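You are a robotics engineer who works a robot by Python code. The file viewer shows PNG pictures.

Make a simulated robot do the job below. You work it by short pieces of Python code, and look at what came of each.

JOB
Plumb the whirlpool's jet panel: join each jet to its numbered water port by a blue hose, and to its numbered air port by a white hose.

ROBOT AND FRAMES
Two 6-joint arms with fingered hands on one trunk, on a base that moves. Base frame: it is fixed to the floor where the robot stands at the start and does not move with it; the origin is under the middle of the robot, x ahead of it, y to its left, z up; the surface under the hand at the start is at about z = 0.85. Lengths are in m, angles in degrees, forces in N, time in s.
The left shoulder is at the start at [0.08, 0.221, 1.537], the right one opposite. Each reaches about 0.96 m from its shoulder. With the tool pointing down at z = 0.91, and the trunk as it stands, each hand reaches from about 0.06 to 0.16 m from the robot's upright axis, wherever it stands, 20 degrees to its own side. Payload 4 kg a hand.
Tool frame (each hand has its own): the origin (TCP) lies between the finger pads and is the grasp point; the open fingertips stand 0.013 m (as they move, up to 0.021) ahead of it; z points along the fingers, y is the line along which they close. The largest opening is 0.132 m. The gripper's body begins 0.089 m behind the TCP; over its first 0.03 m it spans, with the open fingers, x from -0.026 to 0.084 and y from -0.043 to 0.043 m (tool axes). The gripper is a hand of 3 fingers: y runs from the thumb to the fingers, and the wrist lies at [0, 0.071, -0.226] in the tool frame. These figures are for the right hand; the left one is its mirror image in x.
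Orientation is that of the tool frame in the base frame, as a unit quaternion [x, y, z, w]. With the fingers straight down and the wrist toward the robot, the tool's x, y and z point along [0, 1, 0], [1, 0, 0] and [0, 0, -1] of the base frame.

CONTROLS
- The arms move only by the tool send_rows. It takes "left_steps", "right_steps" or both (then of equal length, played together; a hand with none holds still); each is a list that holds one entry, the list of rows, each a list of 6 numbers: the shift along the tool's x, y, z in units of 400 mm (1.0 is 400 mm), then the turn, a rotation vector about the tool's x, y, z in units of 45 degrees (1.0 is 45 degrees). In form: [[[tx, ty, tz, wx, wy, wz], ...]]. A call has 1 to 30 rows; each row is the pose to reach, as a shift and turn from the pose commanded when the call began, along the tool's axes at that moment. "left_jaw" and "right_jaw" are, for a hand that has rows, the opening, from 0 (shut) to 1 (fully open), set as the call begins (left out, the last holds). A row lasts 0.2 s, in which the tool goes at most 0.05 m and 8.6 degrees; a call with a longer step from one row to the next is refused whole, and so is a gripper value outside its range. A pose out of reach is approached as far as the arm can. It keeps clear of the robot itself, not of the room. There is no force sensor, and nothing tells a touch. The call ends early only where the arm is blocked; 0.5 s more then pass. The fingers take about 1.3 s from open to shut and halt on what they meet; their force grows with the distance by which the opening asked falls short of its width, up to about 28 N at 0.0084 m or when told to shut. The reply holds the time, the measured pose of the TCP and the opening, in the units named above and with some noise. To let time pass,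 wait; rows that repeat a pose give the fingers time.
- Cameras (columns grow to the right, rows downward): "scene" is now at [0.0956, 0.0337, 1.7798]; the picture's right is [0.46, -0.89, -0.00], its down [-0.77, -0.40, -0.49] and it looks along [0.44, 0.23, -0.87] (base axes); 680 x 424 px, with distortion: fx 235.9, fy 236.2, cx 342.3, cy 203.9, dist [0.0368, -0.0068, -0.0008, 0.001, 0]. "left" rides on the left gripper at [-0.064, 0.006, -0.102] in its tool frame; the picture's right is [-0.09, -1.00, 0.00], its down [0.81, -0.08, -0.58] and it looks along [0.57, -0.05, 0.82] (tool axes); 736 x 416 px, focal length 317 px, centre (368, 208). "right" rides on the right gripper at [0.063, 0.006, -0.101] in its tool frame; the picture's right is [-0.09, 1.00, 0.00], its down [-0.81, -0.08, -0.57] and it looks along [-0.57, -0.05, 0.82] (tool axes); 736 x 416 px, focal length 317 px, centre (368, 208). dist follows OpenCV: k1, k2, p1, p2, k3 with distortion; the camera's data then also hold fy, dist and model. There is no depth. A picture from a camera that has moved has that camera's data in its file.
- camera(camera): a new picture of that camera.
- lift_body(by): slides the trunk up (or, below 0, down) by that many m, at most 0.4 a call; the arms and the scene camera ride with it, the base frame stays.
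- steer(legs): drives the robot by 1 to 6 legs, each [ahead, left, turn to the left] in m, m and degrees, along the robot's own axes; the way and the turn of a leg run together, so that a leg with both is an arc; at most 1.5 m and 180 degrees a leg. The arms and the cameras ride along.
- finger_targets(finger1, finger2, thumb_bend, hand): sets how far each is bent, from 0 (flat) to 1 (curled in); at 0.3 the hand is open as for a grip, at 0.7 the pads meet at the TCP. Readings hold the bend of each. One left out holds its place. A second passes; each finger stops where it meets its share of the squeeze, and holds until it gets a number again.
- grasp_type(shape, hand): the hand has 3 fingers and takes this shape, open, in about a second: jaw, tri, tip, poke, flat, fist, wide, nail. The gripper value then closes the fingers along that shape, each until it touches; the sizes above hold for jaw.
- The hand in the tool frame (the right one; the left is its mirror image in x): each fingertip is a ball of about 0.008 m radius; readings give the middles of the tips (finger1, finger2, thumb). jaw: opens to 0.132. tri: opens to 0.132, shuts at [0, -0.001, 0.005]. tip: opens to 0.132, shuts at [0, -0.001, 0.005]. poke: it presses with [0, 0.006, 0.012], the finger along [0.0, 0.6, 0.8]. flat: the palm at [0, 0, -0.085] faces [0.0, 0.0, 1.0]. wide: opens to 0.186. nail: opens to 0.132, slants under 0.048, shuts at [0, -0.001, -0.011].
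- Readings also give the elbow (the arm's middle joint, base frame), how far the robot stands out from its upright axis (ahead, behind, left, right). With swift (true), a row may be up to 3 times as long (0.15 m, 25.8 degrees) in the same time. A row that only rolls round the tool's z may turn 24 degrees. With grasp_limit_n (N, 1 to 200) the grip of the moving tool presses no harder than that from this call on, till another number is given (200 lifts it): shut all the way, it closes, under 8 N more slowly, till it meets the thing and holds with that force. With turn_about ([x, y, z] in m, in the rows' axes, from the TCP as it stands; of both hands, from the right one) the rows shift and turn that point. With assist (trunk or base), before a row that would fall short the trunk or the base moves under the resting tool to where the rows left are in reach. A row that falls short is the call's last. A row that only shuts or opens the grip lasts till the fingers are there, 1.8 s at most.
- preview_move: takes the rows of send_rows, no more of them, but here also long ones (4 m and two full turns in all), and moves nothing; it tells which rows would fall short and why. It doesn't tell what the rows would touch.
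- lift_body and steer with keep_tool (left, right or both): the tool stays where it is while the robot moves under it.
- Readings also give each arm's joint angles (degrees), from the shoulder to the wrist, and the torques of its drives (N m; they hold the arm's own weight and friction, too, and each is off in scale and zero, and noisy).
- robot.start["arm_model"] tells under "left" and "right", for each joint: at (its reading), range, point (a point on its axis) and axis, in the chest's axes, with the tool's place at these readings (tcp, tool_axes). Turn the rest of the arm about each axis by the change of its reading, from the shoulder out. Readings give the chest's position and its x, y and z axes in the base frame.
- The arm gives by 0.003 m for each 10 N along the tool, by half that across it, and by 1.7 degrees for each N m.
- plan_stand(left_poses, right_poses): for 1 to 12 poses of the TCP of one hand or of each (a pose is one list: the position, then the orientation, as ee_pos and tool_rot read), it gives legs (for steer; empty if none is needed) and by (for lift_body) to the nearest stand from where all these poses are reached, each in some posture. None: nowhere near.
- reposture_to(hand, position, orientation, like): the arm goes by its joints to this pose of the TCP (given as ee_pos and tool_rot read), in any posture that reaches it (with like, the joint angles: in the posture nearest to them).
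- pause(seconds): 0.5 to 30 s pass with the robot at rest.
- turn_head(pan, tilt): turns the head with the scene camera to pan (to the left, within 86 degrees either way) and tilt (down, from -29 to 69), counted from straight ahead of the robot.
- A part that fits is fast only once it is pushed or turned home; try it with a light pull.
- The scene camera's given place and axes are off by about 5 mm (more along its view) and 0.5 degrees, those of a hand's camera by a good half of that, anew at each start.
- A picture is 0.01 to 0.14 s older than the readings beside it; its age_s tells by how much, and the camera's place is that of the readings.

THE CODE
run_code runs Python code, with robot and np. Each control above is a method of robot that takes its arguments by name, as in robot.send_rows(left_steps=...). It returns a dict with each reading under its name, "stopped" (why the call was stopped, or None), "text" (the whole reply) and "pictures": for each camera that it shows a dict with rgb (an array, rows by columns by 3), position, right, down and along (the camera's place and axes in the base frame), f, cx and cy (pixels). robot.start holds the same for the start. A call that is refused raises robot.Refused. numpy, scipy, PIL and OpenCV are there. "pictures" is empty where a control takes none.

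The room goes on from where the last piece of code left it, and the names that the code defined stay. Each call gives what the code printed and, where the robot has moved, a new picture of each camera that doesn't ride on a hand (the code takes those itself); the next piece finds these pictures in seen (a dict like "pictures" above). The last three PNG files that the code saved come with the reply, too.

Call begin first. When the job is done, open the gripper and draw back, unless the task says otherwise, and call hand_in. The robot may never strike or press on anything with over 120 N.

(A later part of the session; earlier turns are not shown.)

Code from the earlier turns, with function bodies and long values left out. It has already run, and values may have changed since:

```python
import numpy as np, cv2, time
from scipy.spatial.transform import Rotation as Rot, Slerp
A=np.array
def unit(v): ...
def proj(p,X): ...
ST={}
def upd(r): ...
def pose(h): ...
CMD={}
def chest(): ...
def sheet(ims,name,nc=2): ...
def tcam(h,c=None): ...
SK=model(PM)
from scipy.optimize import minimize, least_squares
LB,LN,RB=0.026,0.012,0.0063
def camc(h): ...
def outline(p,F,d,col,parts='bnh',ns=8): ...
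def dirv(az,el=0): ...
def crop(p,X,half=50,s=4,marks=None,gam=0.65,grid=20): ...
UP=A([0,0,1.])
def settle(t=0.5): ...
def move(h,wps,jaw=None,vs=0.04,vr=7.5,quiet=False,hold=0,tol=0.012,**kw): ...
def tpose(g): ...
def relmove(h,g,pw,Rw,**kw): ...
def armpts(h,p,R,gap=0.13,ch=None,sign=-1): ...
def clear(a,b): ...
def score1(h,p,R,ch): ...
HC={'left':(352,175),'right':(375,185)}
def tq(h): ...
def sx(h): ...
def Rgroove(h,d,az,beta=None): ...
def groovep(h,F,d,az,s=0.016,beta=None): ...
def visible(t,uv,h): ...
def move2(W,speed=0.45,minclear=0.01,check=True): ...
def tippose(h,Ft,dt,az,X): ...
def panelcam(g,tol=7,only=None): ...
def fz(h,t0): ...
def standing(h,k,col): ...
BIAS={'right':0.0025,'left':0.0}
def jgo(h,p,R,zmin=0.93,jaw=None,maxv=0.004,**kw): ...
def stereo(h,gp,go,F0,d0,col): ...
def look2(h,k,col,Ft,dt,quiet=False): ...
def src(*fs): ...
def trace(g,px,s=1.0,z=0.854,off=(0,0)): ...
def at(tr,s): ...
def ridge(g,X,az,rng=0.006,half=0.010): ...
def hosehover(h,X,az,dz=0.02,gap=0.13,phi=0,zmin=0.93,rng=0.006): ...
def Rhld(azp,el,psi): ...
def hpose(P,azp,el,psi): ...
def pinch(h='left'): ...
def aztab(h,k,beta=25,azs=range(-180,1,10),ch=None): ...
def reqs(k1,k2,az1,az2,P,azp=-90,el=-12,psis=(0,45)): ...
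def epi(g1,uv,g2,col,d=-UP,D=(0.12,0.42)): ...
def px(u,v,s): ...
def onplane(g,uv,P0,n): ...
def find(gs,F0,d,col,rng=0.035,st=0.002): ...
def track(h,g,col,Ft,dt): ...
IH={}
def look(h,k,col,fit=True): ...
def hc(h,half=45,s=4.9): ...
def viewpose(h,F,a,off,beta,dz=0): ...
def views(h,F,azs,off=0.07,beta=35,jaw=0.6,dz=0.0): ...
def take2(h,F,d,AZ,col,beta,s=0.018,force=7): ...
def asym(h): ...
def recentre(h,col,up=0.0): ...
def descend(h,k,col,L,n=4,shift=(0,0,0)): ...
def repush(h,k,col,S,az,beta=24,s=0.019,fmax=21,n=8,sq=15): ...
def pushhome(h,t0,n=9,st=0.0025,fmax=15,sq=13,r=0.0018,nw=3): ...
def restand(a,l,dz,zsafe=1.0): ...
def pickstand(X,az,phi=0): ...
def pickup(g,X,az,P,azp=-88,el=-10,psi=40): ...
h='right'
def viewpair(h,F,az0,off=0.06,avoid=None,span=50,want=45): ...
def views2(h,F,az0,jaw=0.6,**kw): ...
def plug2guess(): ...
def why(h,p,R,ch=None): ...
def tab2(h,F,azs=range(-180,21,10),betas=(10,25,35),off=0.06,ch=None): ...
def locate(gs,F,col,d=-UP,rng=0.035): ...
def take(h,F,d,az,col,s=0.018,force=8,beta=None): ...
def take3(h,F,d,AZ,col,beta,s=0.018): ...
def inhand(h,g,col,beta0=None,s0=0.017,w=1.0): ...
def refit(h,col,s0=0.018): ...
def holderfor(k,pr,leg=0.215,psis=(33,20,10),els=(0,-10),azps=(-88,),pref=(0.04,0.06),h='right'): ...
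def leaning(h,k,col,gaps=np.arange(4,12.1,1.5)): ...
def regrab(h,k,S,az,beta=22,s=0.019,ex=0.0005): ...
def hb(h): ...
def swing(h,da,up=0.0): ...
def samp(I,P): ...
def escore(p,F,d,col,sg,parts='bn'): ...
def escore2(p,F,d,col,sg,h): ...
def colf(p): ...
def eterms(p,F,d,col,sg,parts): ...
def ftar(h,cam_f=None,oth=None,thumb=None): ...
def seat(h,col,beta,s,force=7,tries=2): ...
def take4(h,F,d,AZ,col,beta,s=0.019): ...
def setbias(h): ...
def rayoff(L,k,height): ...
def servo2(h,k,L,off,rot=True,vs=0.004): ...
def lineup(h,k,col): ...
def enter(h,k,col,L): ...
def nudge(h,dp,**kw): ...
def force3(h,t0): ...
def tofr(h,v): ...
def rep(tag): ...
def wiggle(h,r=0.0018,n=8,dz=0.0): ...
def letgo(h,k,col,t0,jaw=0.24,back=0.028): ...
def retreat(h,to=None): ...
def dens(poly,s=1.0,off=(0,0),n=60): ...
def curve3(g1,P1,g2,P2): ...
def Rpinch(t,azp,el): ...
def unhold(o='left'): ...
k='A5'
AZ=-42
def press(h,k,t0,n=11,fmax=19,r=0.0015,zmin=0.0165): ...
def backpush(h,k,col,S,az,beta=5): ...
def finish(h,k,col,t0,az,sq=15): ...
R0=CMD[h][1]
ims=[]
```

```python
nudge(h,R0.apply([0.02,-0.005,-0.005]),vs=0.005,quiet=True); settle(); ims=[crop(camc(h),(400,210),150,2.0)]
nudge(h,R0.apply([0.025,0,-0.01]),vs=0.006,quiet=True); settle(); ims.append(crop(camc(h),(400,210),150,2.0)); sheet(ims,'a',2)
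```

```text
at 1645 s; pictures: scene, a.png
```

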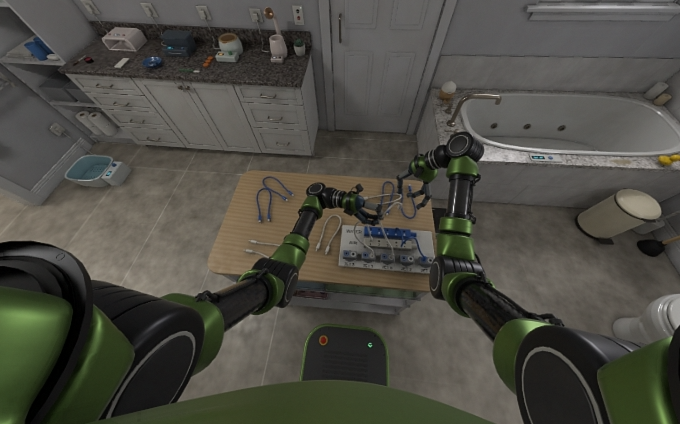

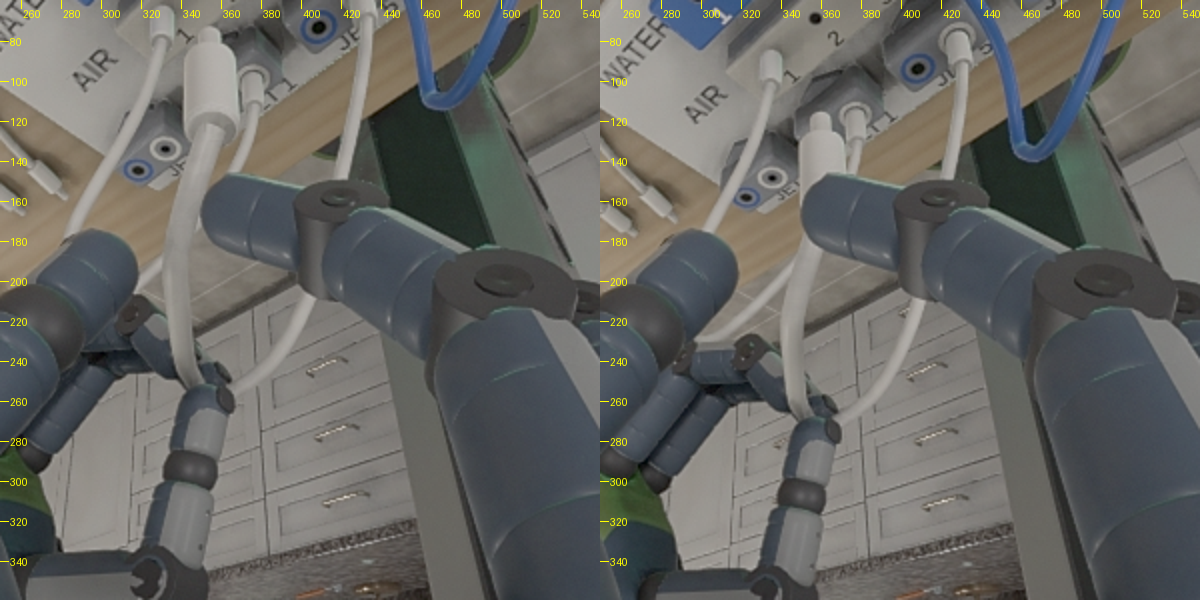

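```python
SEAT=[0.699,0.70]
def seat(h,col,beta,s,force=7,tries=2):
    """plug hangs between the open fingers: centre it on the fingers, set the depth, close"""
    move(h,CMD[h],quiet=True,grasp_limit_n=force); ftar(h,*SEAT); settle(1.0); ims=[]
    for it in range(tries):
        g=camc(h); t=dict(g); t.update(tcam(h)); b=np.radians(beta)
        def un(x):
            bb=b+x[0]*.02; dd=unit([sx(h)*np.sin(bb),x[1]*.02,np.cos(bb)]); return A([x[4]/1000,x[2]/1000,0.0044])+dd*(s+x[3]/1000),dd
        f=lambda x,sg: -escore2(t,*un(x),col,sg,h)+0.01*x[4]**2+0.0005*x[0]**2
        x=min([A([0,ty,y0,ss,0.]) for y0 in np.arange(-7,3.1,1) for ss in np.arange(-9,9.1,1.5) for ty in(-4,0,4)],key=lambda x:f(x,1.5))
        for sg in(1.2,.7):
            r=minimize(f,x,args=(sg,),method='Nelder-Mead',options=dict(initial_simplex=np.vstack([x,x+np.diag([2,2,.5,.6,.4])]),xatol=.05,fatol=2e-4)); x=r.x
        Ft,dt=un(x); uv=outline(t,Ft,dt,col,'bn')[0]; im=crop(t,(HC[h][0],170),55,4.0,uv[visible(t,uv,h)])
        print('seat: s %.1f y %.1f beta %.0f sc %.2f'%(s*1000+x[3],x[2],np.degrees(b+x[0]*.02),-r.fun))
        if abs(x[3])<1.0: break
        nudge(h,CMD[h][1].apply(dt*x[3]/1000),vs=0.003,quiet=True); settle(0.7)
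    ims.append(im); ftar(h,thumb=0.76); move(h,CMD[h],jaw=0,hold=3,grasp_limit_n=force,quiet=True); settle()
    print(ST[h+'_fingertips'],'asym %.1f'%(asym(h)*1000)); ims.append(refit(h,col,s0=s)); return ims
def second(h,col,P,azp=-85,el=-8,psi=42,rel=(0.07,0.01,-0.09),azs=(-52,-10),az=-20,beta=26):
    move2({'left':hpose(P,azp,el,psi)},speed=0.35); settle(1.0); Fg=pinch()+A(rel)
    gs=views(h,Fg,list(azs),off=0.06,beta=28)
    F,d,ims=locate(gs,Fg,col,rng=0.035); print(F-pinch())
    o='left'; cl=clear(armpts(o,*CMD[o],0.0),armpts(h,*groovep(h,F,d,az,beta=beta),0.04)); print('clear %.3f'%cl)
    if min(escore(g_,F,d,col,.7) for g_ in gs)>0.35 and cl>0.01: ims+=take4(h,F,d,az,col,beta,s=0.0195)
    sheet([i.resize((440,440)) for i in ims],'a',3); return F,d,gs
move(h,CMD[h],jaw=0.6,hold=4,quiet=True,grasp_limit_n=200); nudge(h,dirv(-30)*0.02,quiet=True)
F,d,gs=second(h,'w',[0.44,-0.06,1.12])
```

```text
view az -52 beta 28 margin 16
view az -10 beta 28 margin 13
locate [ 0.521  -0.0857  1.0347] [-0.0072  0.0083 -0.9999] [np.float64(0.51), np.float64(0.58)]
[ 0.081  -0.0257 -0.0853]
clear 0.068
take: shift [-0.2 -0.4  0.8] depth diff 0.8 sc 0.51
seat: s 20.4 y -1.2 beta 24 sc 0.40
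[[0.012, 0.0083, 0.005], [-0.013, 0.0058, 0.0056], [0.0002, -0.0091, 0.0024]] asym 2.5
inhand Ft [ 4.2  1.1 22.1] beta 13.7 s 17.9 sc 0.40
at 1671 s; pictures: scene, a.png
```

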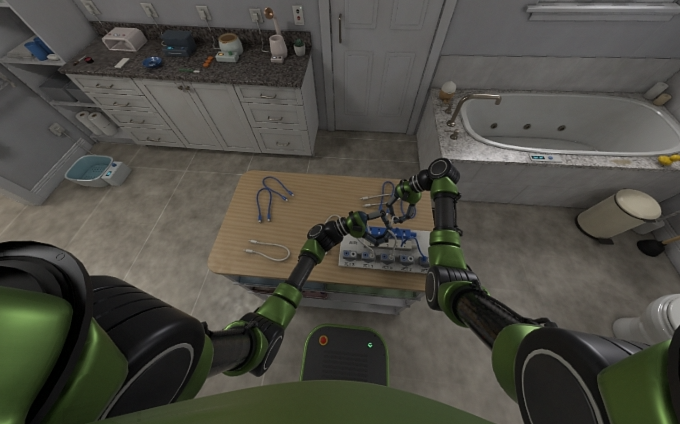

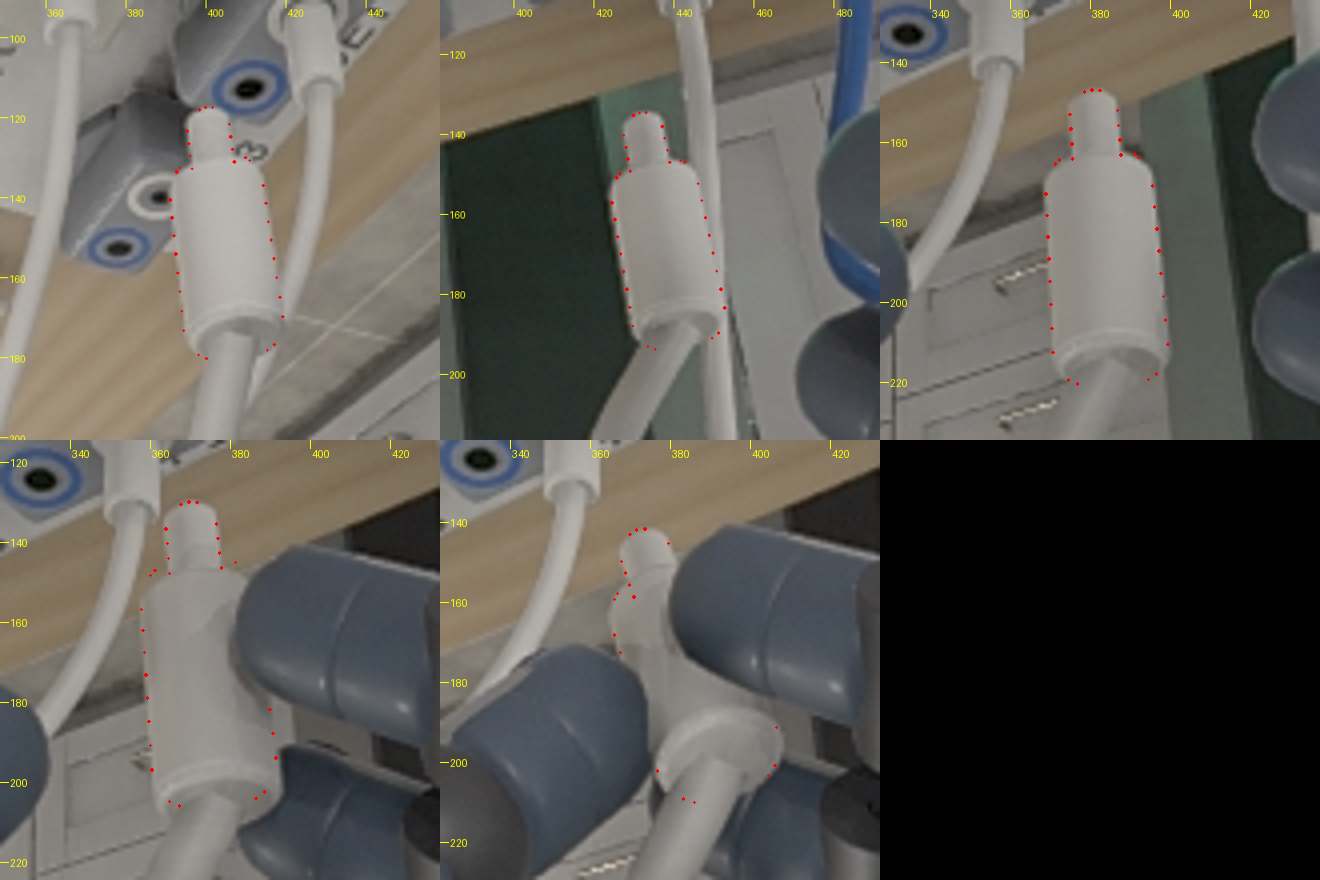

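```python
ims=[refit(h,'w',s0=0.020)]; settle(3.0); ims.append(refit(h,'w',s0=0.020)); print(ST['right_fingertips'],IH[h]); sheet(ims,'a',2)
```

```text
inhand Ft [ 3.7  0.6 24.3] beta 10.1 s 20.1 sc 0.38
inhand Ft [ 3.7  0.5 24.1] beta 10.8 s 19.9 sc 0.38
[[0.012, 0.0083, 0.005], [-0.013, 0.0058, 0.0056], [0.0002, -0.0091, 0.0024]] (array([0.0037, 0.0005, 0.0241]), array([ 0.187 , -0.1125,  0.9759]))
at 1674 s; pictures: scene, a.png
```

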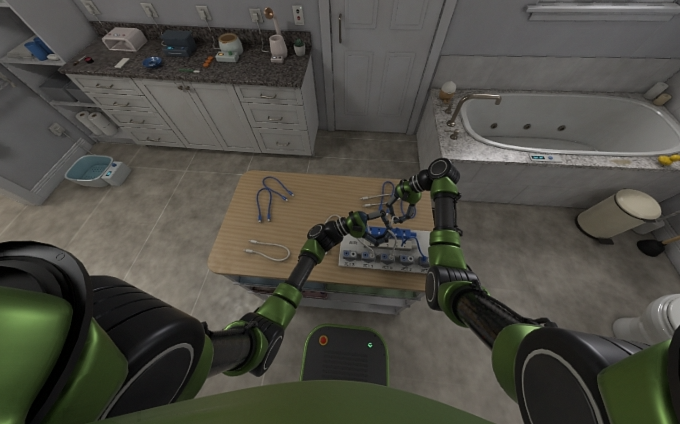

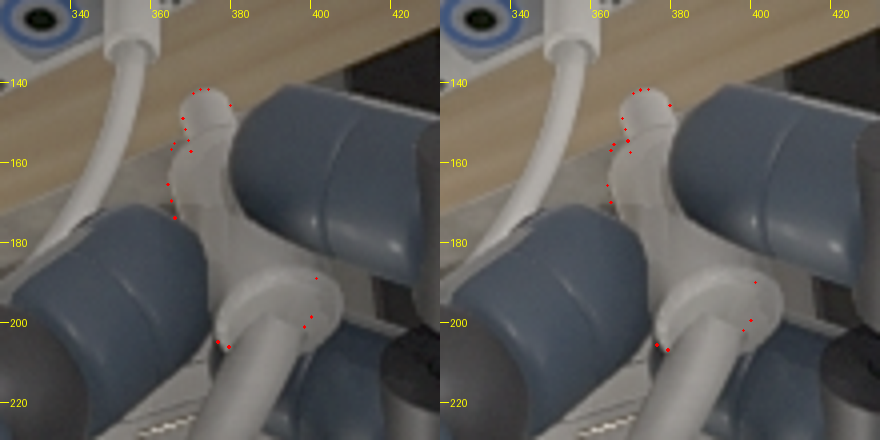

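```python
ims=[unhold(),refit(h,'w',s0=0.018)]
if IH[h][0][2]>0.018:
    move2({h:[tippose(h,*IH[h],-30,SK[k]+A([0.035,0.02,0.125])),tippose(h,*IH[h],AZ,SK[k]+A([0.035,-0.035,0.09])),tippose(h,*IH[h],AZ,SK[k]+A([0.02,-0.025,0.035])),tippose(h,*IH[h],AZ,SK[k]+UP*0.018)]},speed=0.5); settle(0.5)
    L,i2=lineup(h,k,'w'); ims+=i2+[refit(h,'w',s0=0.018)]
sheet([i.resize((440,440)) for i in ims],'a',3)
```

```text
inhand Ft [ 3.1  0.8 21.5] beta 10.5 s 17.0 sc 0.41
A5 n=8 tip [ 1.1 -1.8 19.3] tilt [-2.4 -0.7] beta 9.1 Ft [ 2.8  1.2 21.9] sc 0.36
A5 n=6 tip [-0.1  0.7  7.7] tilt [ 2.8 -0.6] beta 11.8 Ft [ 3.6  1.  21.8] sc 0.40
asym 5.0
inhand Ft [ 3.6  1.  21.8] beta 11.9 s 17.5 sc 0.41
at 1687 s; pictures: scene, a.png
```

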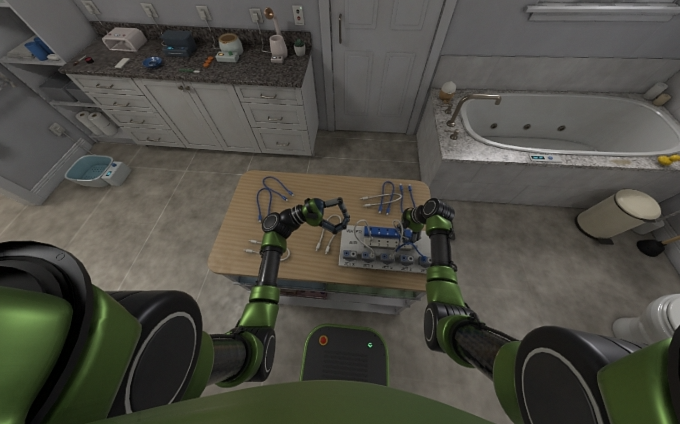

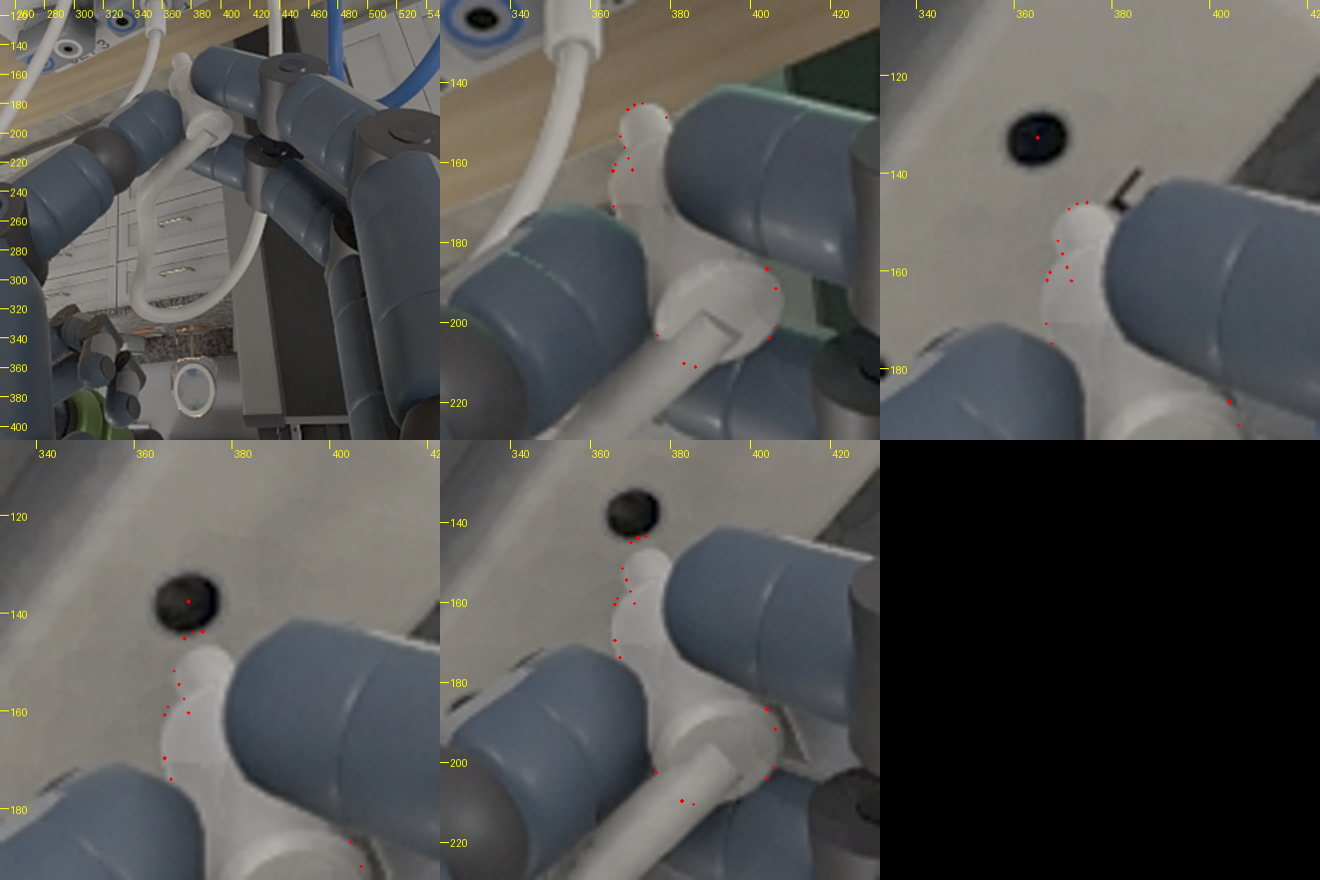

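```python
MASK=[None]
def escore2(p,F,d,col,sg,h):
    uv,v,W=eterms(p,F,d,col,sg,'bn'); ok=visible(p,uv,h)
    if MASK[0] is not None: v=np.where(np.linalg.norm((uv-MASK[0][0])*[1,1.2],axis=1)<MASK[0][1],np.minimum(v,0.33),v)
    return ((v*W*ok).sum()+0.3*6)/((W*ok).sum()+6)
def look(h,k,col,fit=True):
    g=camc(h); gp,o,e=panelcam(g); MASK[0]=(proj(gp,SK[k]),9.5 if col=='w' else 11.5)
    if fit: Ft,dt,t,b=track(h,g,col,*IH[h]); IH[h]=(Ft,dt); sc=-b.fun
    else: Ft,dt=IH[h]; t=dict(g); t.update(tcam(h)); sc=0
    MASK[0]=None
    tp,tR=tpose(gp); Fb=Ft+unit(t['position']-(Ft+dt*LN))*BIAS[h]
    F=tp+tR.apply(Fb); d=tR.apply(dt); tip=F+d*LN; uv=outline(t,Ft,dt,col,'bn')[0]
    print('%s n=%d%s'%(k,len(o),'' if k in dict(o) else '*'),'tip',((tip-SK[k])*1000).round(1),'tilt',np.degrees(d[:2]).round(1),'beta %.1f'%np.degrees(np.arctan2(sx(h)*dt[0],dt[2])),'Ft',(Ft*1000).round(1),'sc %.2f'%sc)
    mk=np.r_[uv[visible(t,uv,h)],[proj(gp,SK[k])]]
    return dict(gp=gp,Ft=Fb,dt=dt,tip=tip,d=d,F=F,im=crop(t,(HC[h][0],160),50,4.4,mk))
IH[h]=(A([0.0028,0.0012,0.0219]),unit([0.158,IH[h][1][1],0.97]))
BIAS[h]=0.0028; L=look(h,k,'w'); ims=[L['im']]
t0,i2=enter(h,k,'w',L); sheet([i.resize((440,440)) for i in ims+i2],'a',3)
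```

```text
A5 n=6 tip [-1.1  1.4  7.2] tilt [1.6 0.3] beta 10.3 Ft [ 3.1  1.  21.8] sc 0.38
A5 n=5* tip [ 1.6 -0.6  3.4] tilt [1.3 0. ] beta 10.3 Ft [ 3.1  1.  21.8] sc 0.36
A5 n=4* tip [0.4 0.3 0.5] tilt [1.4 0. ] beta 10.3 Ft [ 3.1  1.  21.8] sc 0.00
forces [0.7 1.1 1.6 3. ]
at 1693 s; pictures: scene, a.png
```

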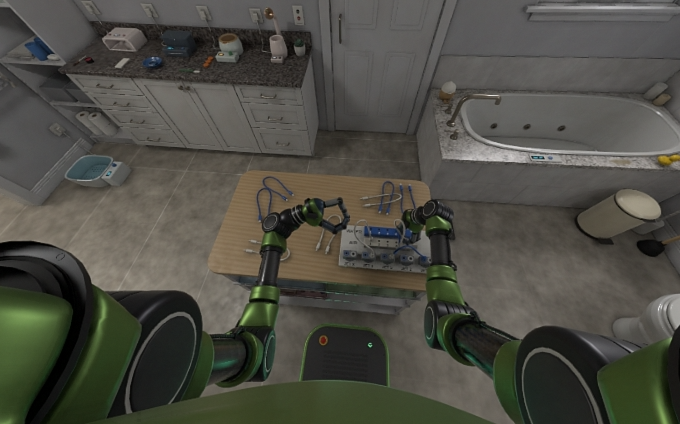

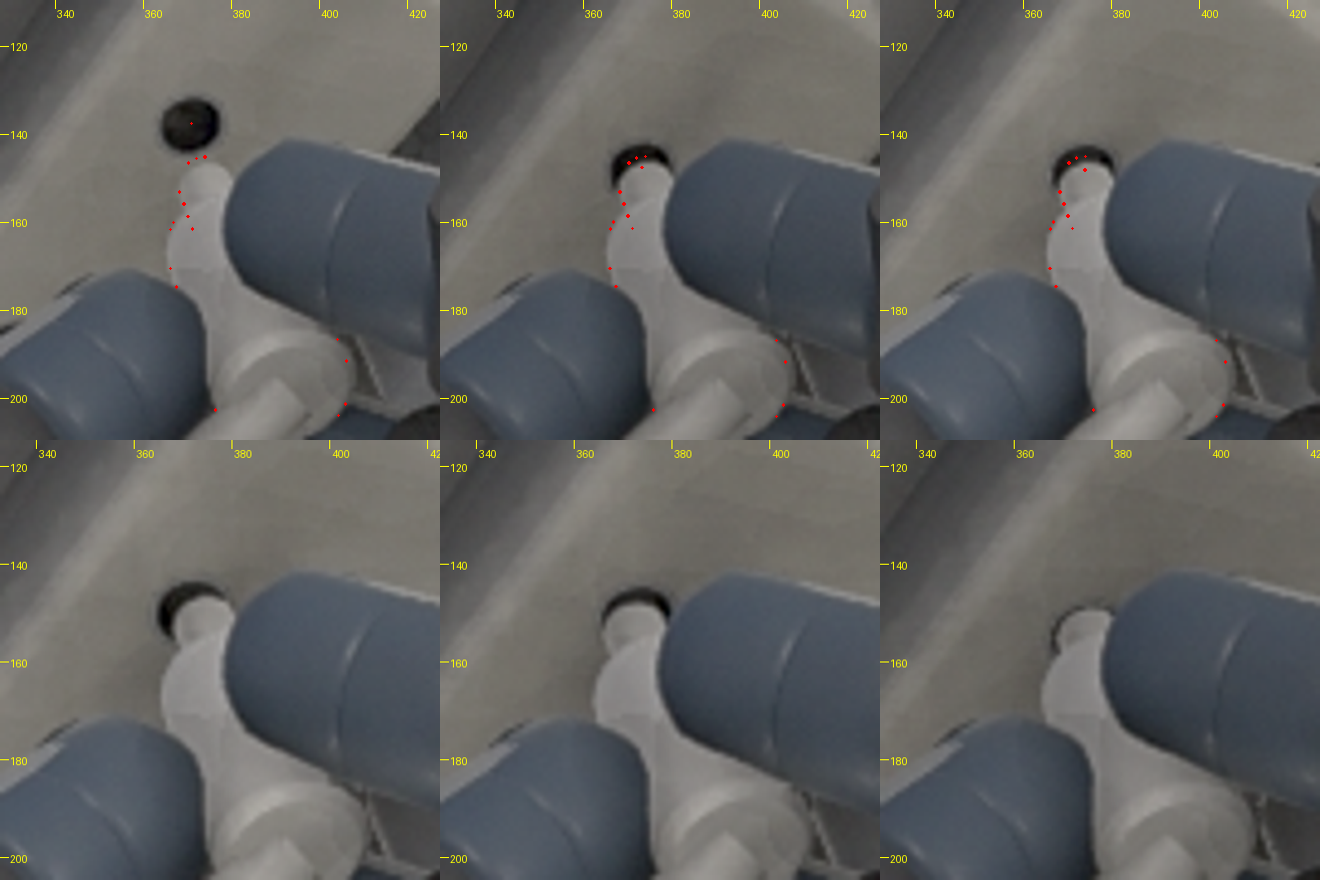

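```python
def twist(h,amp=10,dz=0.0,r=0.0008,cyc=1):
    """turn the hand back and forth about the upright line through the grip"""
    p0,R0=CMD[h]; c=p0+R0.apply([0,0.002,0.0045]); W=[]; n=8*cyc
    for i in range(1,n+1):
        t=2*np.pi*i/8; Q=Rot.from_euler('z',amp*np.sin(t),degrees=True); o=r*(dirv(np.degrees(t))-dirv(0))*(i<n)
        W.append((c+Q.apply(p0-c)+o+UP*dz*i/n,Q*R0))
    move(h,W,quiet=True,tol=0.022,vr=8); settle()
def press(h,k,t0,n=9,fmax=18,amp=10,zmin=0.0165,fstart=4):
    log=[]; ims=[]; f=fz(h,t0)
    for i in range(n):
        if f>fstart: twist(h,amp,-0.0025)
        else: nudge(h,[0,0,-0.0025],vs=0.002,quiet=True); settle()
        f=fz(h,t0); z=pose(h)[0][2]-SK[k][2]; log.append('%.0f(%.0f,%.0f)z%.0f'%(f,*tofr(h,force3(h,t0))[:2],z*1000)); ims.append(hc(h,45,3.67))
        if f>fmax or z<zmin: break
    print(' '.join(log),ST[h+'_fingertips']); return ims
ims=press(h,k,t0,n=2,fmax=6,fstart=2); sheet(ims,'a',4)
```

```text
3(3,0)z25 5(3,0)z23 [[0.012, 0.0084, 0.006], [-0.0122, 0.0012, 0.0037], [0.0006, -0.007, 0.002]]
at 1699 s; pictures: scene, a.png
```

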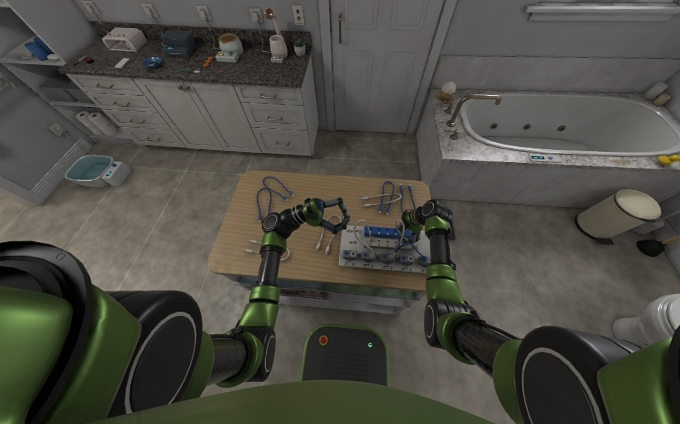

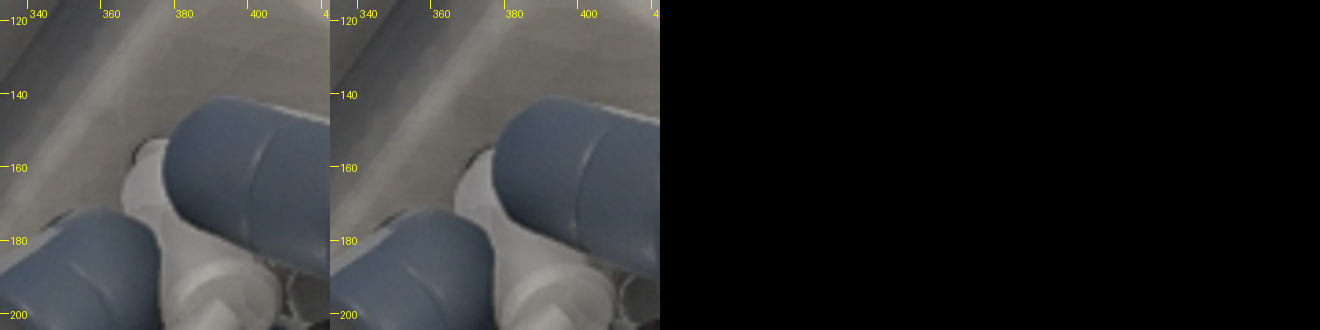

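```python
def evengrip(h,k,S,az,beta=18,s=0.019,sq=15):
    F=SK[k]+UP*S['gap']/1000; pw,Rw=groovep(h,F,-UP,az,s=s,beta=beta)
    relmove(h,S['gp'],pw,Rw,vs=0.004,vr=2.5,quiet=True); settle()
    gp,o,e=panelcam(camc(h))
    if len(o)>=3: relmove(h,gp,pw,Rw,vs=0.003,vr=2,quiet=True); settle()
    for it in range(3):
        move(h,CMD[h],jaw=0,hold=6,grasp_limit_n=7,quiet=True); settle(); a=asym(h); print('grip',ST[h+'_fingertips'],'asym %.1f'%(a*1000))
        if abs(a)<0.0019 or it==2: break
        move(h,CMD[h],jaw=0.14,hold=3,quiet=True,grasp_limit_n=200); dv=CMD[h][1].apply([sx(h)*0.36*a,0,0]); dv[2]=0; nudge(h,dv,vs=0.002,quiet=True)
    t0=tq(h); move(h,CMD[h],jaw=0,hold=3,grasp_limit_n=sq,quiet=True); settle(); return t0
nudge(h,[0,0,0.001],quiet=True); move(h,CMD[h],jaw=0.2,hold=5,quiet=True,grasp_limit_n=200); settle(); S=standing(h,k,'w'); ims=[S['im']]
if 3<S['gap']<7.5:
    t0=evengrip(h,k,S,AZ); ims.append(hc(h))
    ims+=press(h,k,t0)[-4:]; S,i2=letgo(h,k,'w',t0,back=0.012); ims+=i2
sheet([i.resize((330,330)) for i in ims],'a',4)
```

```text
standing A5 n=7 gap 6.5 mm tilt [0.7 2.6] off [-0.1 -0.2] sc 0.51
grip [[0.0112, 0.0096, 0.0048], [-0.0122, 0.0124, 0.0055], [0.0, -0.0088, 0.0046]] asym -2.8
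grip [[0.0119, 0.0089, 0.0051], [-0.0124, 0.0091, 0.0053], [-0.0004, -0.011, 0.0042]] asym -0.2
5(1,0)z28 6(1,1)z26 9(2,1)z26 12(2,-1)z24 14(1,0)z24 17(-0,-1)z22 18(-1,-1)z20 21(2,-1)z19 [[0.012, 0.0111, 0.0047], [-0.0121, 0.0025, 0.0018], [0.0003, -0.0075, 0.0001]]
standing A5 n=4 gap 2.6 mm tilt [-1.8  1.7] off [-0.1  0. ] sc 0.48
at 1741 s; pictures: scene, a.png
```

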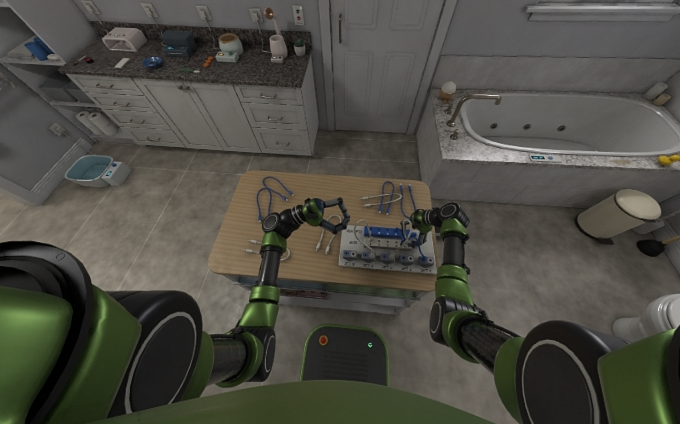

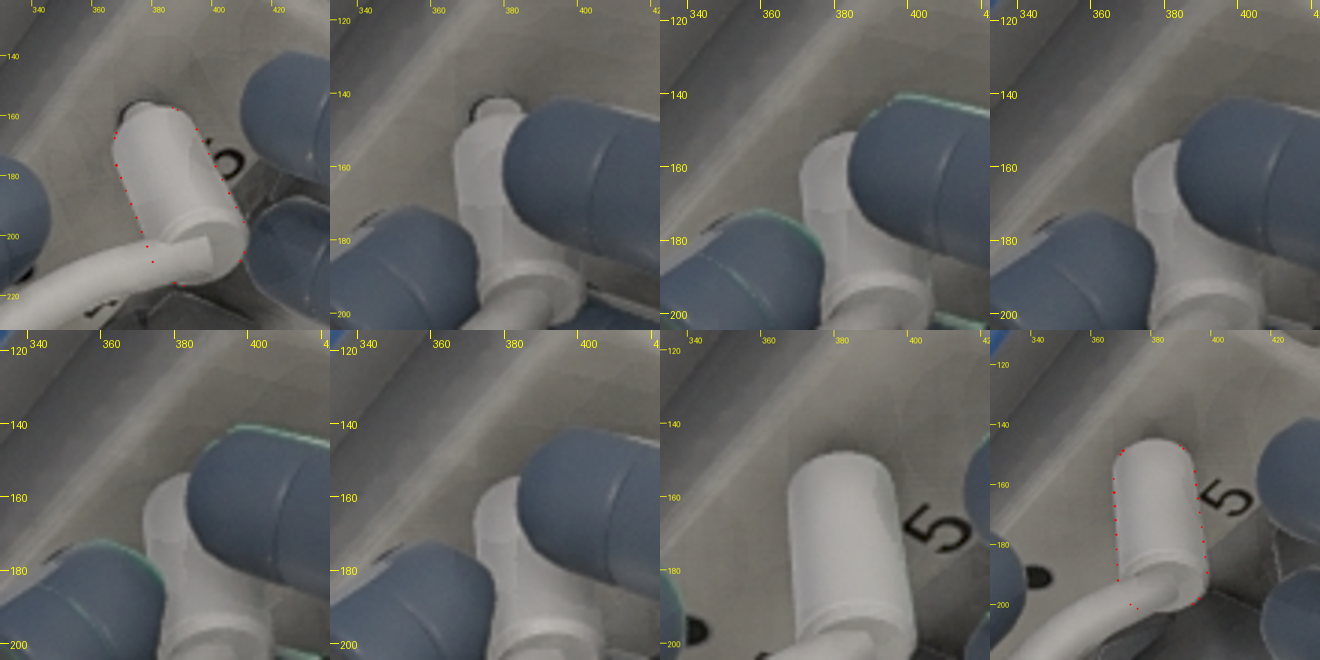

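```python
def lowview(h,k,col,az,beta=44,off=0.035,dz=0.012):
    p,R=groovep(h,SK[k],-UP,az,s=0.019,beta=beta); P=p+dirv(az)*off+UP*dz
    move2({h:(P,R)},speed=0.4); settle(); S=standing(h,k,col); S['im2']=crop(S['gp'],SK[k]+UP*0.008,30,7.9); return S
S=lowview(h,k,'w',AZ); sheet([S['im'],S['im2']],'a',2)
```

```text
Traceback (most recent call last):
  File "code232", line 5, in <module>
    S=lowview(h,k,'w',AZ); sheet([S['im'],S['im2']],'a',2)
  File "code232", line 4, in lowview
    move2({h:(P,R)},speed=0.4); settle(); S=standing(h,k,col); S['im2']=crop(S['gp'],SK[k]+UP*0.008,30,7.9); return S
    ~~~~~^^^^^^^^^^^^^^^^^^^^^
Exception: no path right: margin -99 step 0
at 1741 s; pictures: none, as the robot has not moved
```

```python
def lowview(h,k,col,az,off=0.025,dz=0.012):
    for beta in(46,42,38,34,30,26):
        p,R=groovep(h,SK[k],-UP,az,s=0.019,beta=beta); P=p+dirv(az)*off+UP*dz
        if score1(h,P,R,chest())>2: break
    print('beta',beta); move2({h:(P,R)},speed=0.4); settle(); S=standing(h,k,col); S['im2']=crop(S['gp'],SK[k]+UP*0.008,30,7.9); return S
S=lowview(h,k,'w',-50); sheet([S['im'],S['im2']],'a',2)
```

```text
beta 46
standing A5 n=2 gap 2.3 mm tilt [0.7 0.6] off [-0.1 -0. ] sc 0.45
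at 1744 s; pictures: scene, a.png
```

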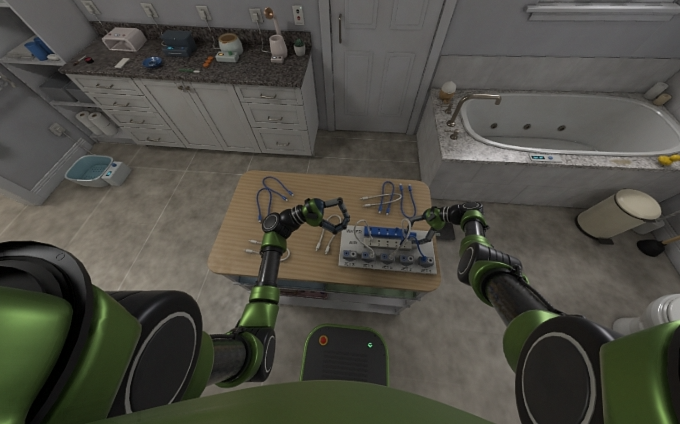

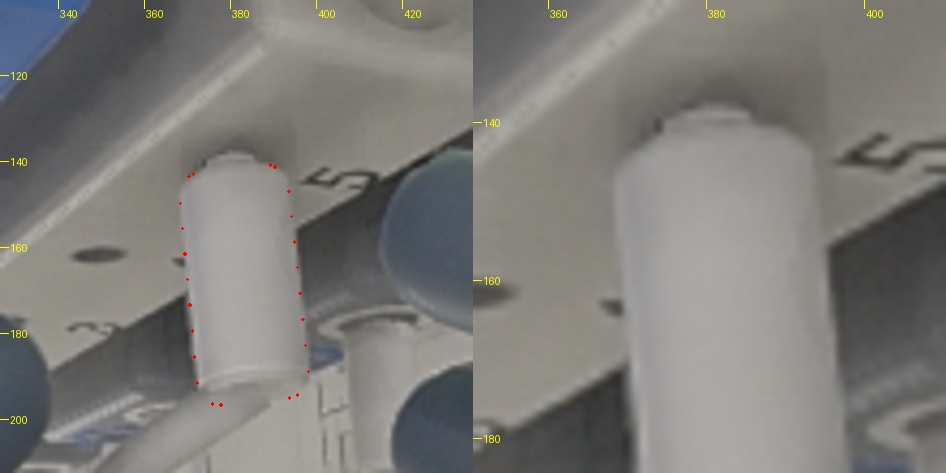

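```python
def firmgrip(h,k,S,az,beta=16,s=0.020,sq=24):
    F=SK[k]+UP*S['gap']/1000; pw,Rw=groovep(h,F,-UP,az,s=s,beta=beta)
    tp,tR=tpose(S['gp']); p0,R0=CMD[h]; move2({h:(p0+R0.apply(tR.inv().apply(pw-tp)),R0*(tR.inv()*Rw))},speed=0.25); settle()
    gp,o,e=panelcam(camc(h))
    if len(o)>=3: relmove(h,gp,pw,Rw,vs=0.003,vr=2,quiet=True); settle()
    for it in range(3):
        move(h,CMD[h],jaw=0,hold=6,grasp_limit_n=7,quiet=True); settle(); a=asym(h); print('grip',ST[h+'_fingertips'],'asym %.1f'%(a*1000))
        if abs(a)<0.0019 or it==2: break
        move(h,CMD[h],jaw=0.14,hold=3,quiet=True,grasp_limit_n=200); dv=CMD[h][1].apply([sx(h)*0.36*a,0,0]); dv[2]=0; nudge(h,dv,vs=0.002,quiet=True)
    t0=tq(h); ym=A(ST[h+'_fingertips'])[:2,1].mean(); b=0.70+(0.0082-ym)/0.165+0.018
    move(h,CMD[h],quiet=True,grasp_limit_n=sq); ftar(h,b,b,0.80); settle(); print('firm',round(b,3),ST[h+'_fingertips'],tofr(h,force3(h,t0)).round(1)); return t0
def press(h,k,t0,n=9,fmax=18,amp=8,zmin=0.0165,fstart=8,r=0.0012):
    log=[]; ims=[]; f=fz(h,t0)
    for i in range(n):
        if f>fstart: twist(h,amp,-0.0025,r=r)
        else: nudge(h,[0,0,-0.0025],vs=0.002,quiet=True); settle()
        f=fz(h,t0); z=pose(h)[0][2]-SK[k][2]; log.append('%.0f(%.0f,%.0f)z%.0f'%(f,*tofr(h,force3(h,t0))[:2],z*1000)); ims.append(hc(h,45,3.67))
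        if f>fmax or z<zmin: break
    print(' '.join(log),ST[h+'_fingertips']); return ims
def twist(h,amp=10,dz=0.0,r=0.0008,cyc=1):
    p0,R0=CMD[h]; c=p0+R0.apply([0,0.002,0.0045]); W=[]; n=10*cyc
    for i in range(1,n+1):
        t=2*np.pi*i/8; Q=Rot.from_euler('z',amp*np.sin(2*np.pi*i/10),degrees=True); o=r*dirv(np.degrees(t))*(i<n)
        W.append((c+Q.apply(p0-c)+o+UP*dz*min(1,2*i/n),Q*R0))
    move(h,W,quiet=True,tol=0.022,vr=8); settle()
t0=firmgrip(h,k,S,AZ); ims=[hc(h)]
ims+=press(h,k,t0,n=10,fmax=25)[-4:]; S,i2=letgo(h,k,'w',t0,back=0.012); ims+=i2
S=lowview(h,k,'w',-50); ims.append(S['im2'])
sheet([i.resize((330,330)) for i in ims],'a',4)
```

```text
grip [[0.0116, 0.0081, 0.0061], [-0.0127, 0.0104, 0.0059], [-0.0001, -0.0099, 0.0036]] asym -2.3
grip [[0.0121, 0.0111, 0.005], [-0.0116, 0.0086, 0.005], [-0.0004, -0.0097, 0.0041]] asym 2.5
grip [[0.0119, 0.0098, 0.0052], [-0.0117, 0.0091, 0.0049], [-0.0003, -0.0085, 0.0039]] asym 0.7
firm 0.71 [[0.0124, 0.0124, 0.0066], [-0.0121, 0.0078, 0.0053], [-0.0001, -0.0063, 0.0017]] [ 0.5 -3.1 -1.4]
5(2,-4)z25 7(-1,-2)z23 9(-2,-3)z21 11(-4,-5)z21 15(-3,-6)z19 18(-3,-7)z18 21(-5,-7)z18 26(-5,-6)z18 [[0.0113, 0.0152, 0.0069], [-0.0125, 0.0067, 0.0044], [0.0007, -0.0029, -0.0011]]
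standing A5 n=5 gap 1.9 mm tilt [-0.5  2. ] off [ 0. -0.] sc 0.47
beta 42
standing A5 n=2 gap 1.7 mm tilt [1.  1.2] off [-0.3 -0.1] sc 0.48
at 1792 s; pictures: scene, a.png
```

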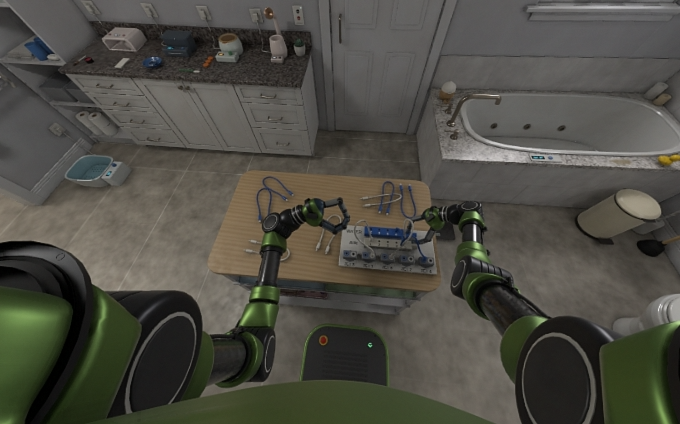

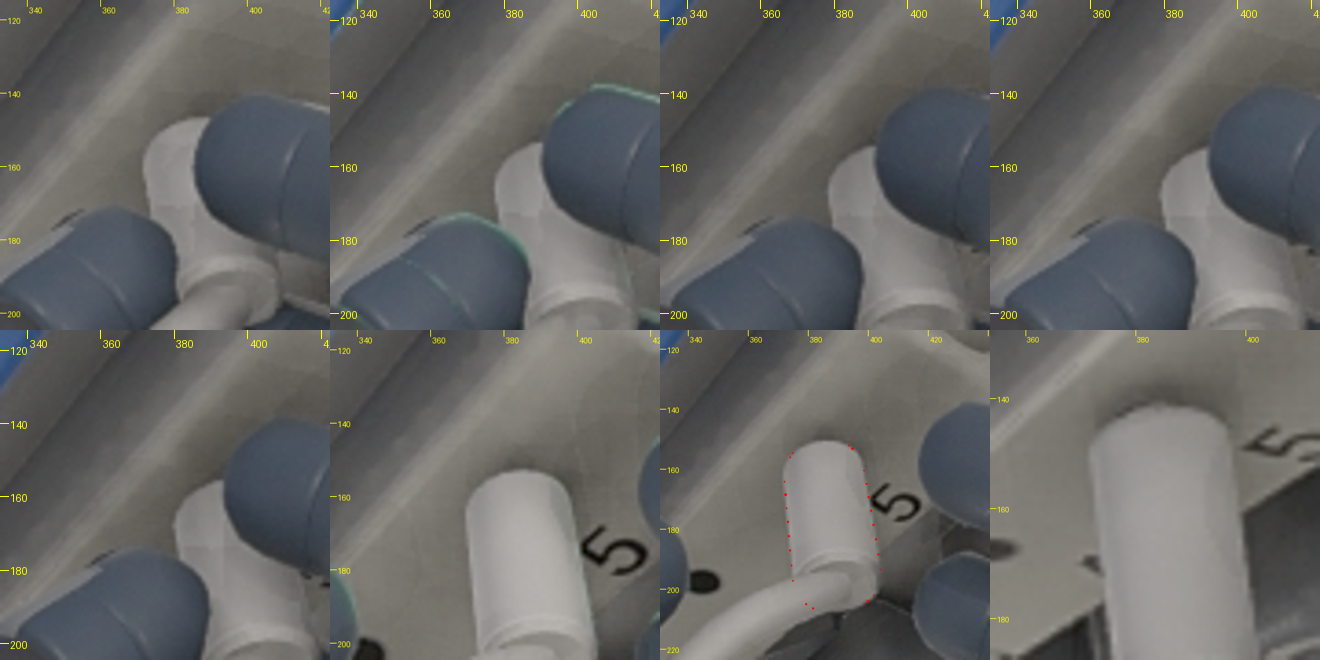

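```python
t0=evengrip(h,k,S,AZ,beta=20,s=0.019,sq=9); ims=[hc(h,45,3.67)]
def st_(tag): print(tag,'fz %.1f'%fz(h,t0),tofr(h,force3(h,t0)).round(1),'z %.1f'%((pose(h)[0][2]-SK[k][2])*1000),ST[h+'_fingertips']); ims.append(hc(h,45,3.67))
st_('start')
for i in range(2):
    nudge(h,[0,0,0.0018],vs=0.002,quiet=True); settle(); st_('pull')
move(h,CMD[h],jaw=0.2,hold=4,quiet=True,grasp_limit_n=200); settle(); S=standing(h,k,'w'); ims.append(S['im'].resize((330,330)))
sheet(ims,'a',5)
```

```text
grip [[0.0125, 0.0078, 0.0062], [-0.0121, 0.0123, 0.0044], [0.001, -0.0098, 0.0042]] asym -4.5
grip [[0.0123, 0.0088, 0.0058], [-0.0114, 0.0124, 0.0045], [-0.0001, -0.0086, 0.0037]] asym -3.6
grip [[0.0116, 0.0107, 0.0054], [-0.0126, 0.0095, 0.0051], [-0.0003, -0.0102, 0.004]] asym 1.2
start fz -1.1 [ 0.3  0.8 -0.7] z 23.8 [[0.0116, 0.0107, 0.0054], [-0.0126, 0.0095, 0.0051], [-0.0003, -0.0102, 0.004]]
pull fz -6.2 [ 1.1  0.9 -6.5] z 24.4 [[0.0116, 0.0107, 0.0054], [-0.0126, 0.0095, 0.0051], [-0.0003, -0.0102, 0.004]]
pull fz -7.1 [ 1.6  1.4 -7.5] z 25.3 [[0.0116, 0.0107, 0.0054], [-0.0126, 0.0095, 0.0051], [-0.0003, -0.0102, 0.004]]
standing A5 n=6 gap 2.9 mm tilt [-1.   1.8] off [-0.   0.1] sc 0.46
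at 1816 s; pictures: scene, a.png
```

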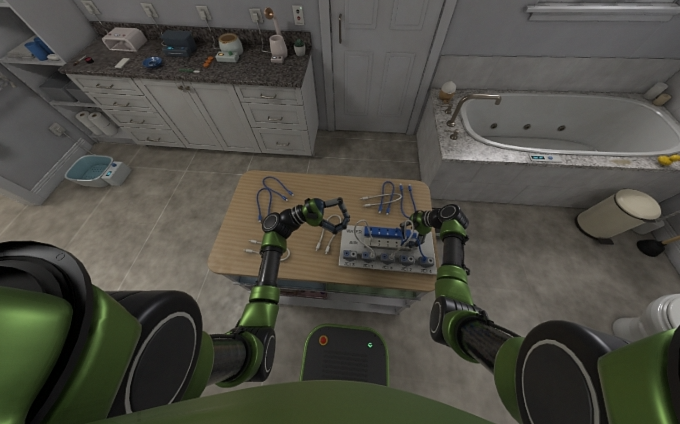

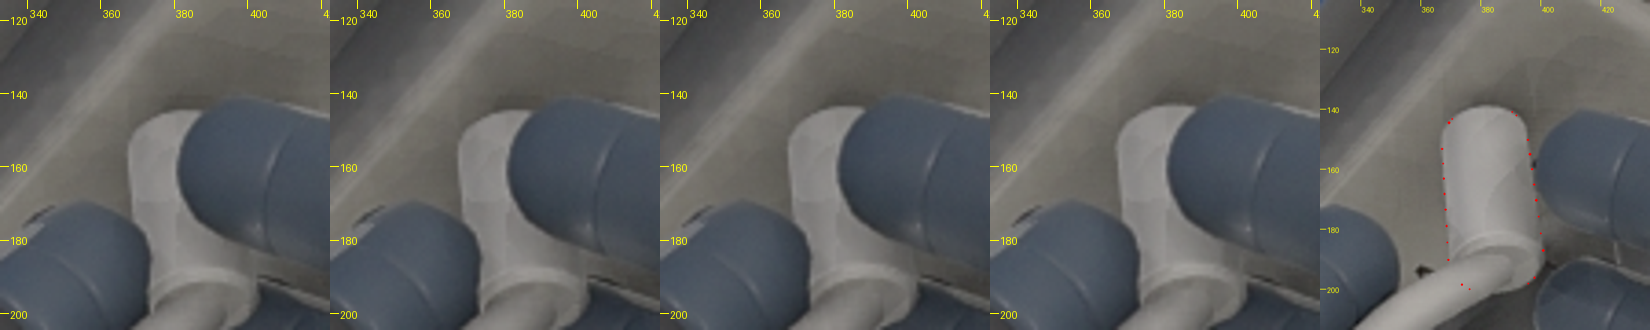

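```python
def conepush(h,k,col,S,az,fmax=26,n=14,r=0.0012,yc=0.003):
    R=Rgroove(h,-UP,az,1.0); top=SK[k]+UP*(S['gap']/1000+LB); pw=top+UP*0.0095-R.apply([0,yc,0.0047])
    tp,tR=tpose(S['gp']); p0,R0=CMD[h]; move2({h:(p0+R0.apply(tR.inv().apply(pw-tp)),R0*(tR.inv()*R))},speed=0.25); settle()
    gp,o,e=panelcam(camc(h))
    if len(o)>=3: relmove(h,gp,pw,R,vs=0.003,vr=2,quiet=True); settle()
    ims=[hc(h,45,3.67)]; move(h,CMD[h],quiet=True,grasp_limit_n=25); ftar(h,0.705,0.705,0.70); settle(); t0=tq(h); ims.append(hc(h,45,3.67)); print(len(o),ST[h+'_fingertips'])
    log=[]; f=0; i2=[]
    for i in range(n):
        if f>9: twist(h,0,-0.0025,r=r)
        else: nudge(h,[0,0,-0.0025],vs=0.002,quiet=True); settle()
        f=fz(h,t0); z=pose(h)[0][2]-SK[k][2]; log.append('%.0f(%.0f,%.0f)z%.0f'%(f,*tofr(h,force3(h,t0))[:2],z*1000)); i2.append(hc(h,45,3.67))
        if f>fmax or z<0.027: break
    print(' '.join(log),ST[h+'_fingertips'])
    nudge(h,[0,0,0.0006*f],vs=0.004,quiet=True); move(h,CMD[h],jaw=0.22,hold=4,quiet=True,grasp_limit_n=200); settle()
    S=standing(h,k,col); return S,ims+i2[1::2][-5:]+[S['im']]
S,ims=conepush(h,k,'w',S,AZ); sheet([i.resize((330,330)) for i in ims],'a',4)
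```

```text
6 [[0.0125, 0.0075, 0.0051], [-0.0119, 0.0081, 0.0053], [-0.0003, -0.0102, 0.0044]]
2(0,-1)z40 -0(-0,1)z38 -1(1,1)z34 1(-1,2)z35 2(-1,1)z32 5(-0,1)z32 5(0,2)z28 2(-0,-0)z24 [[0.0127, 0.0108, 0.0069], [-0.0117, 0.01, 0.0062], [0.0011, -0.0084, 0.004]]
standing A5 n=4 gap 0.0 mm tilt [2.4 1.5] off [0.1 0.2] sc 0.49
at 1839 s; pictures: scene, a.png
```

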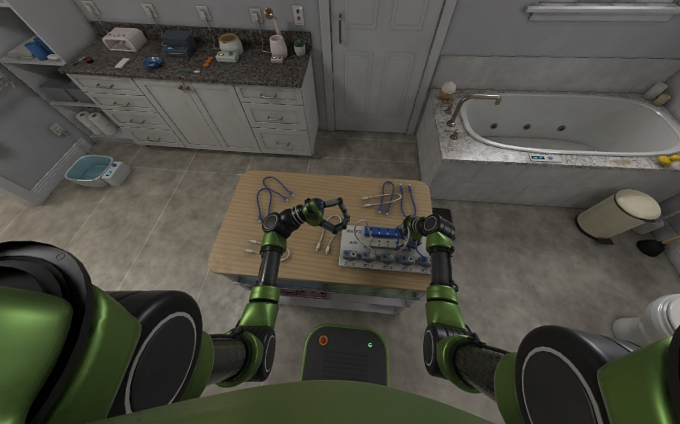

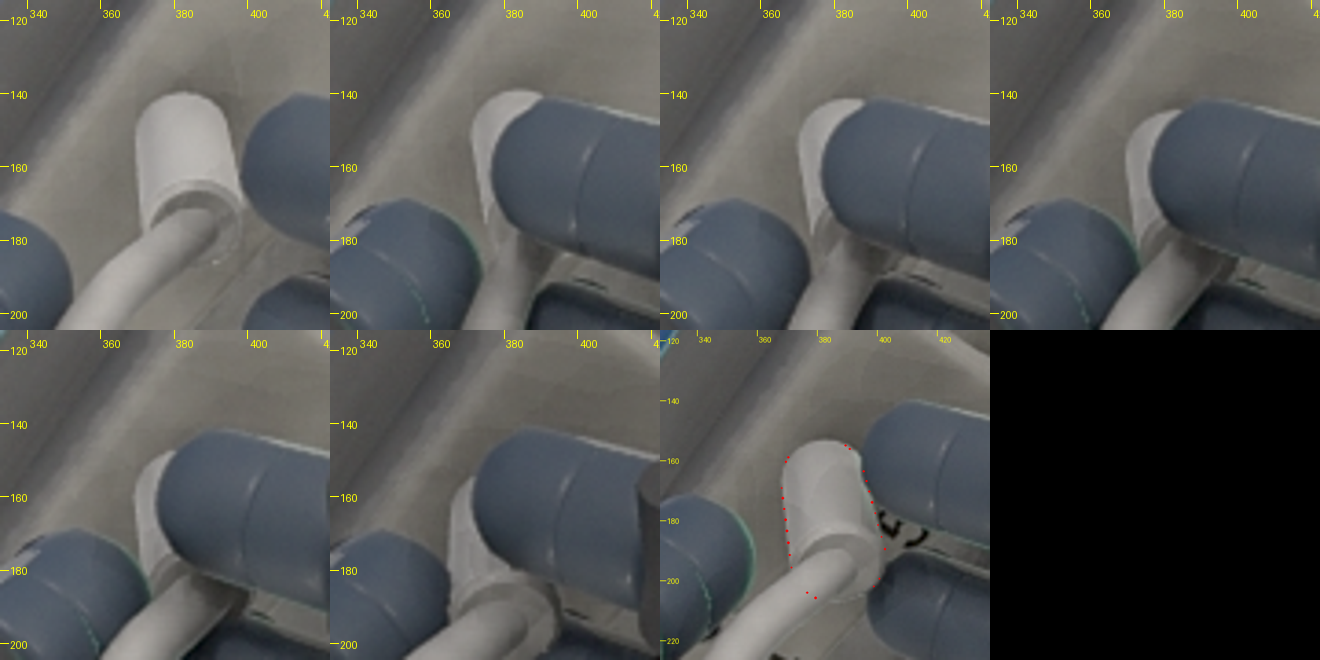

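```python
nudge(h,dirv(AZ)*0.012+UP*0.008,vs=0.005,quiet=True)
S=lowview(h,k,'w',-50); sheet([S['im'],S['im2']],'a',2)
```

```text
beta 42
standing A5 n=2 gap 0.5 mm tilt [-0.2 -0.2] off [0.  0.1] sc 0.46
at 1844 s; pictures: scene, a.png
```

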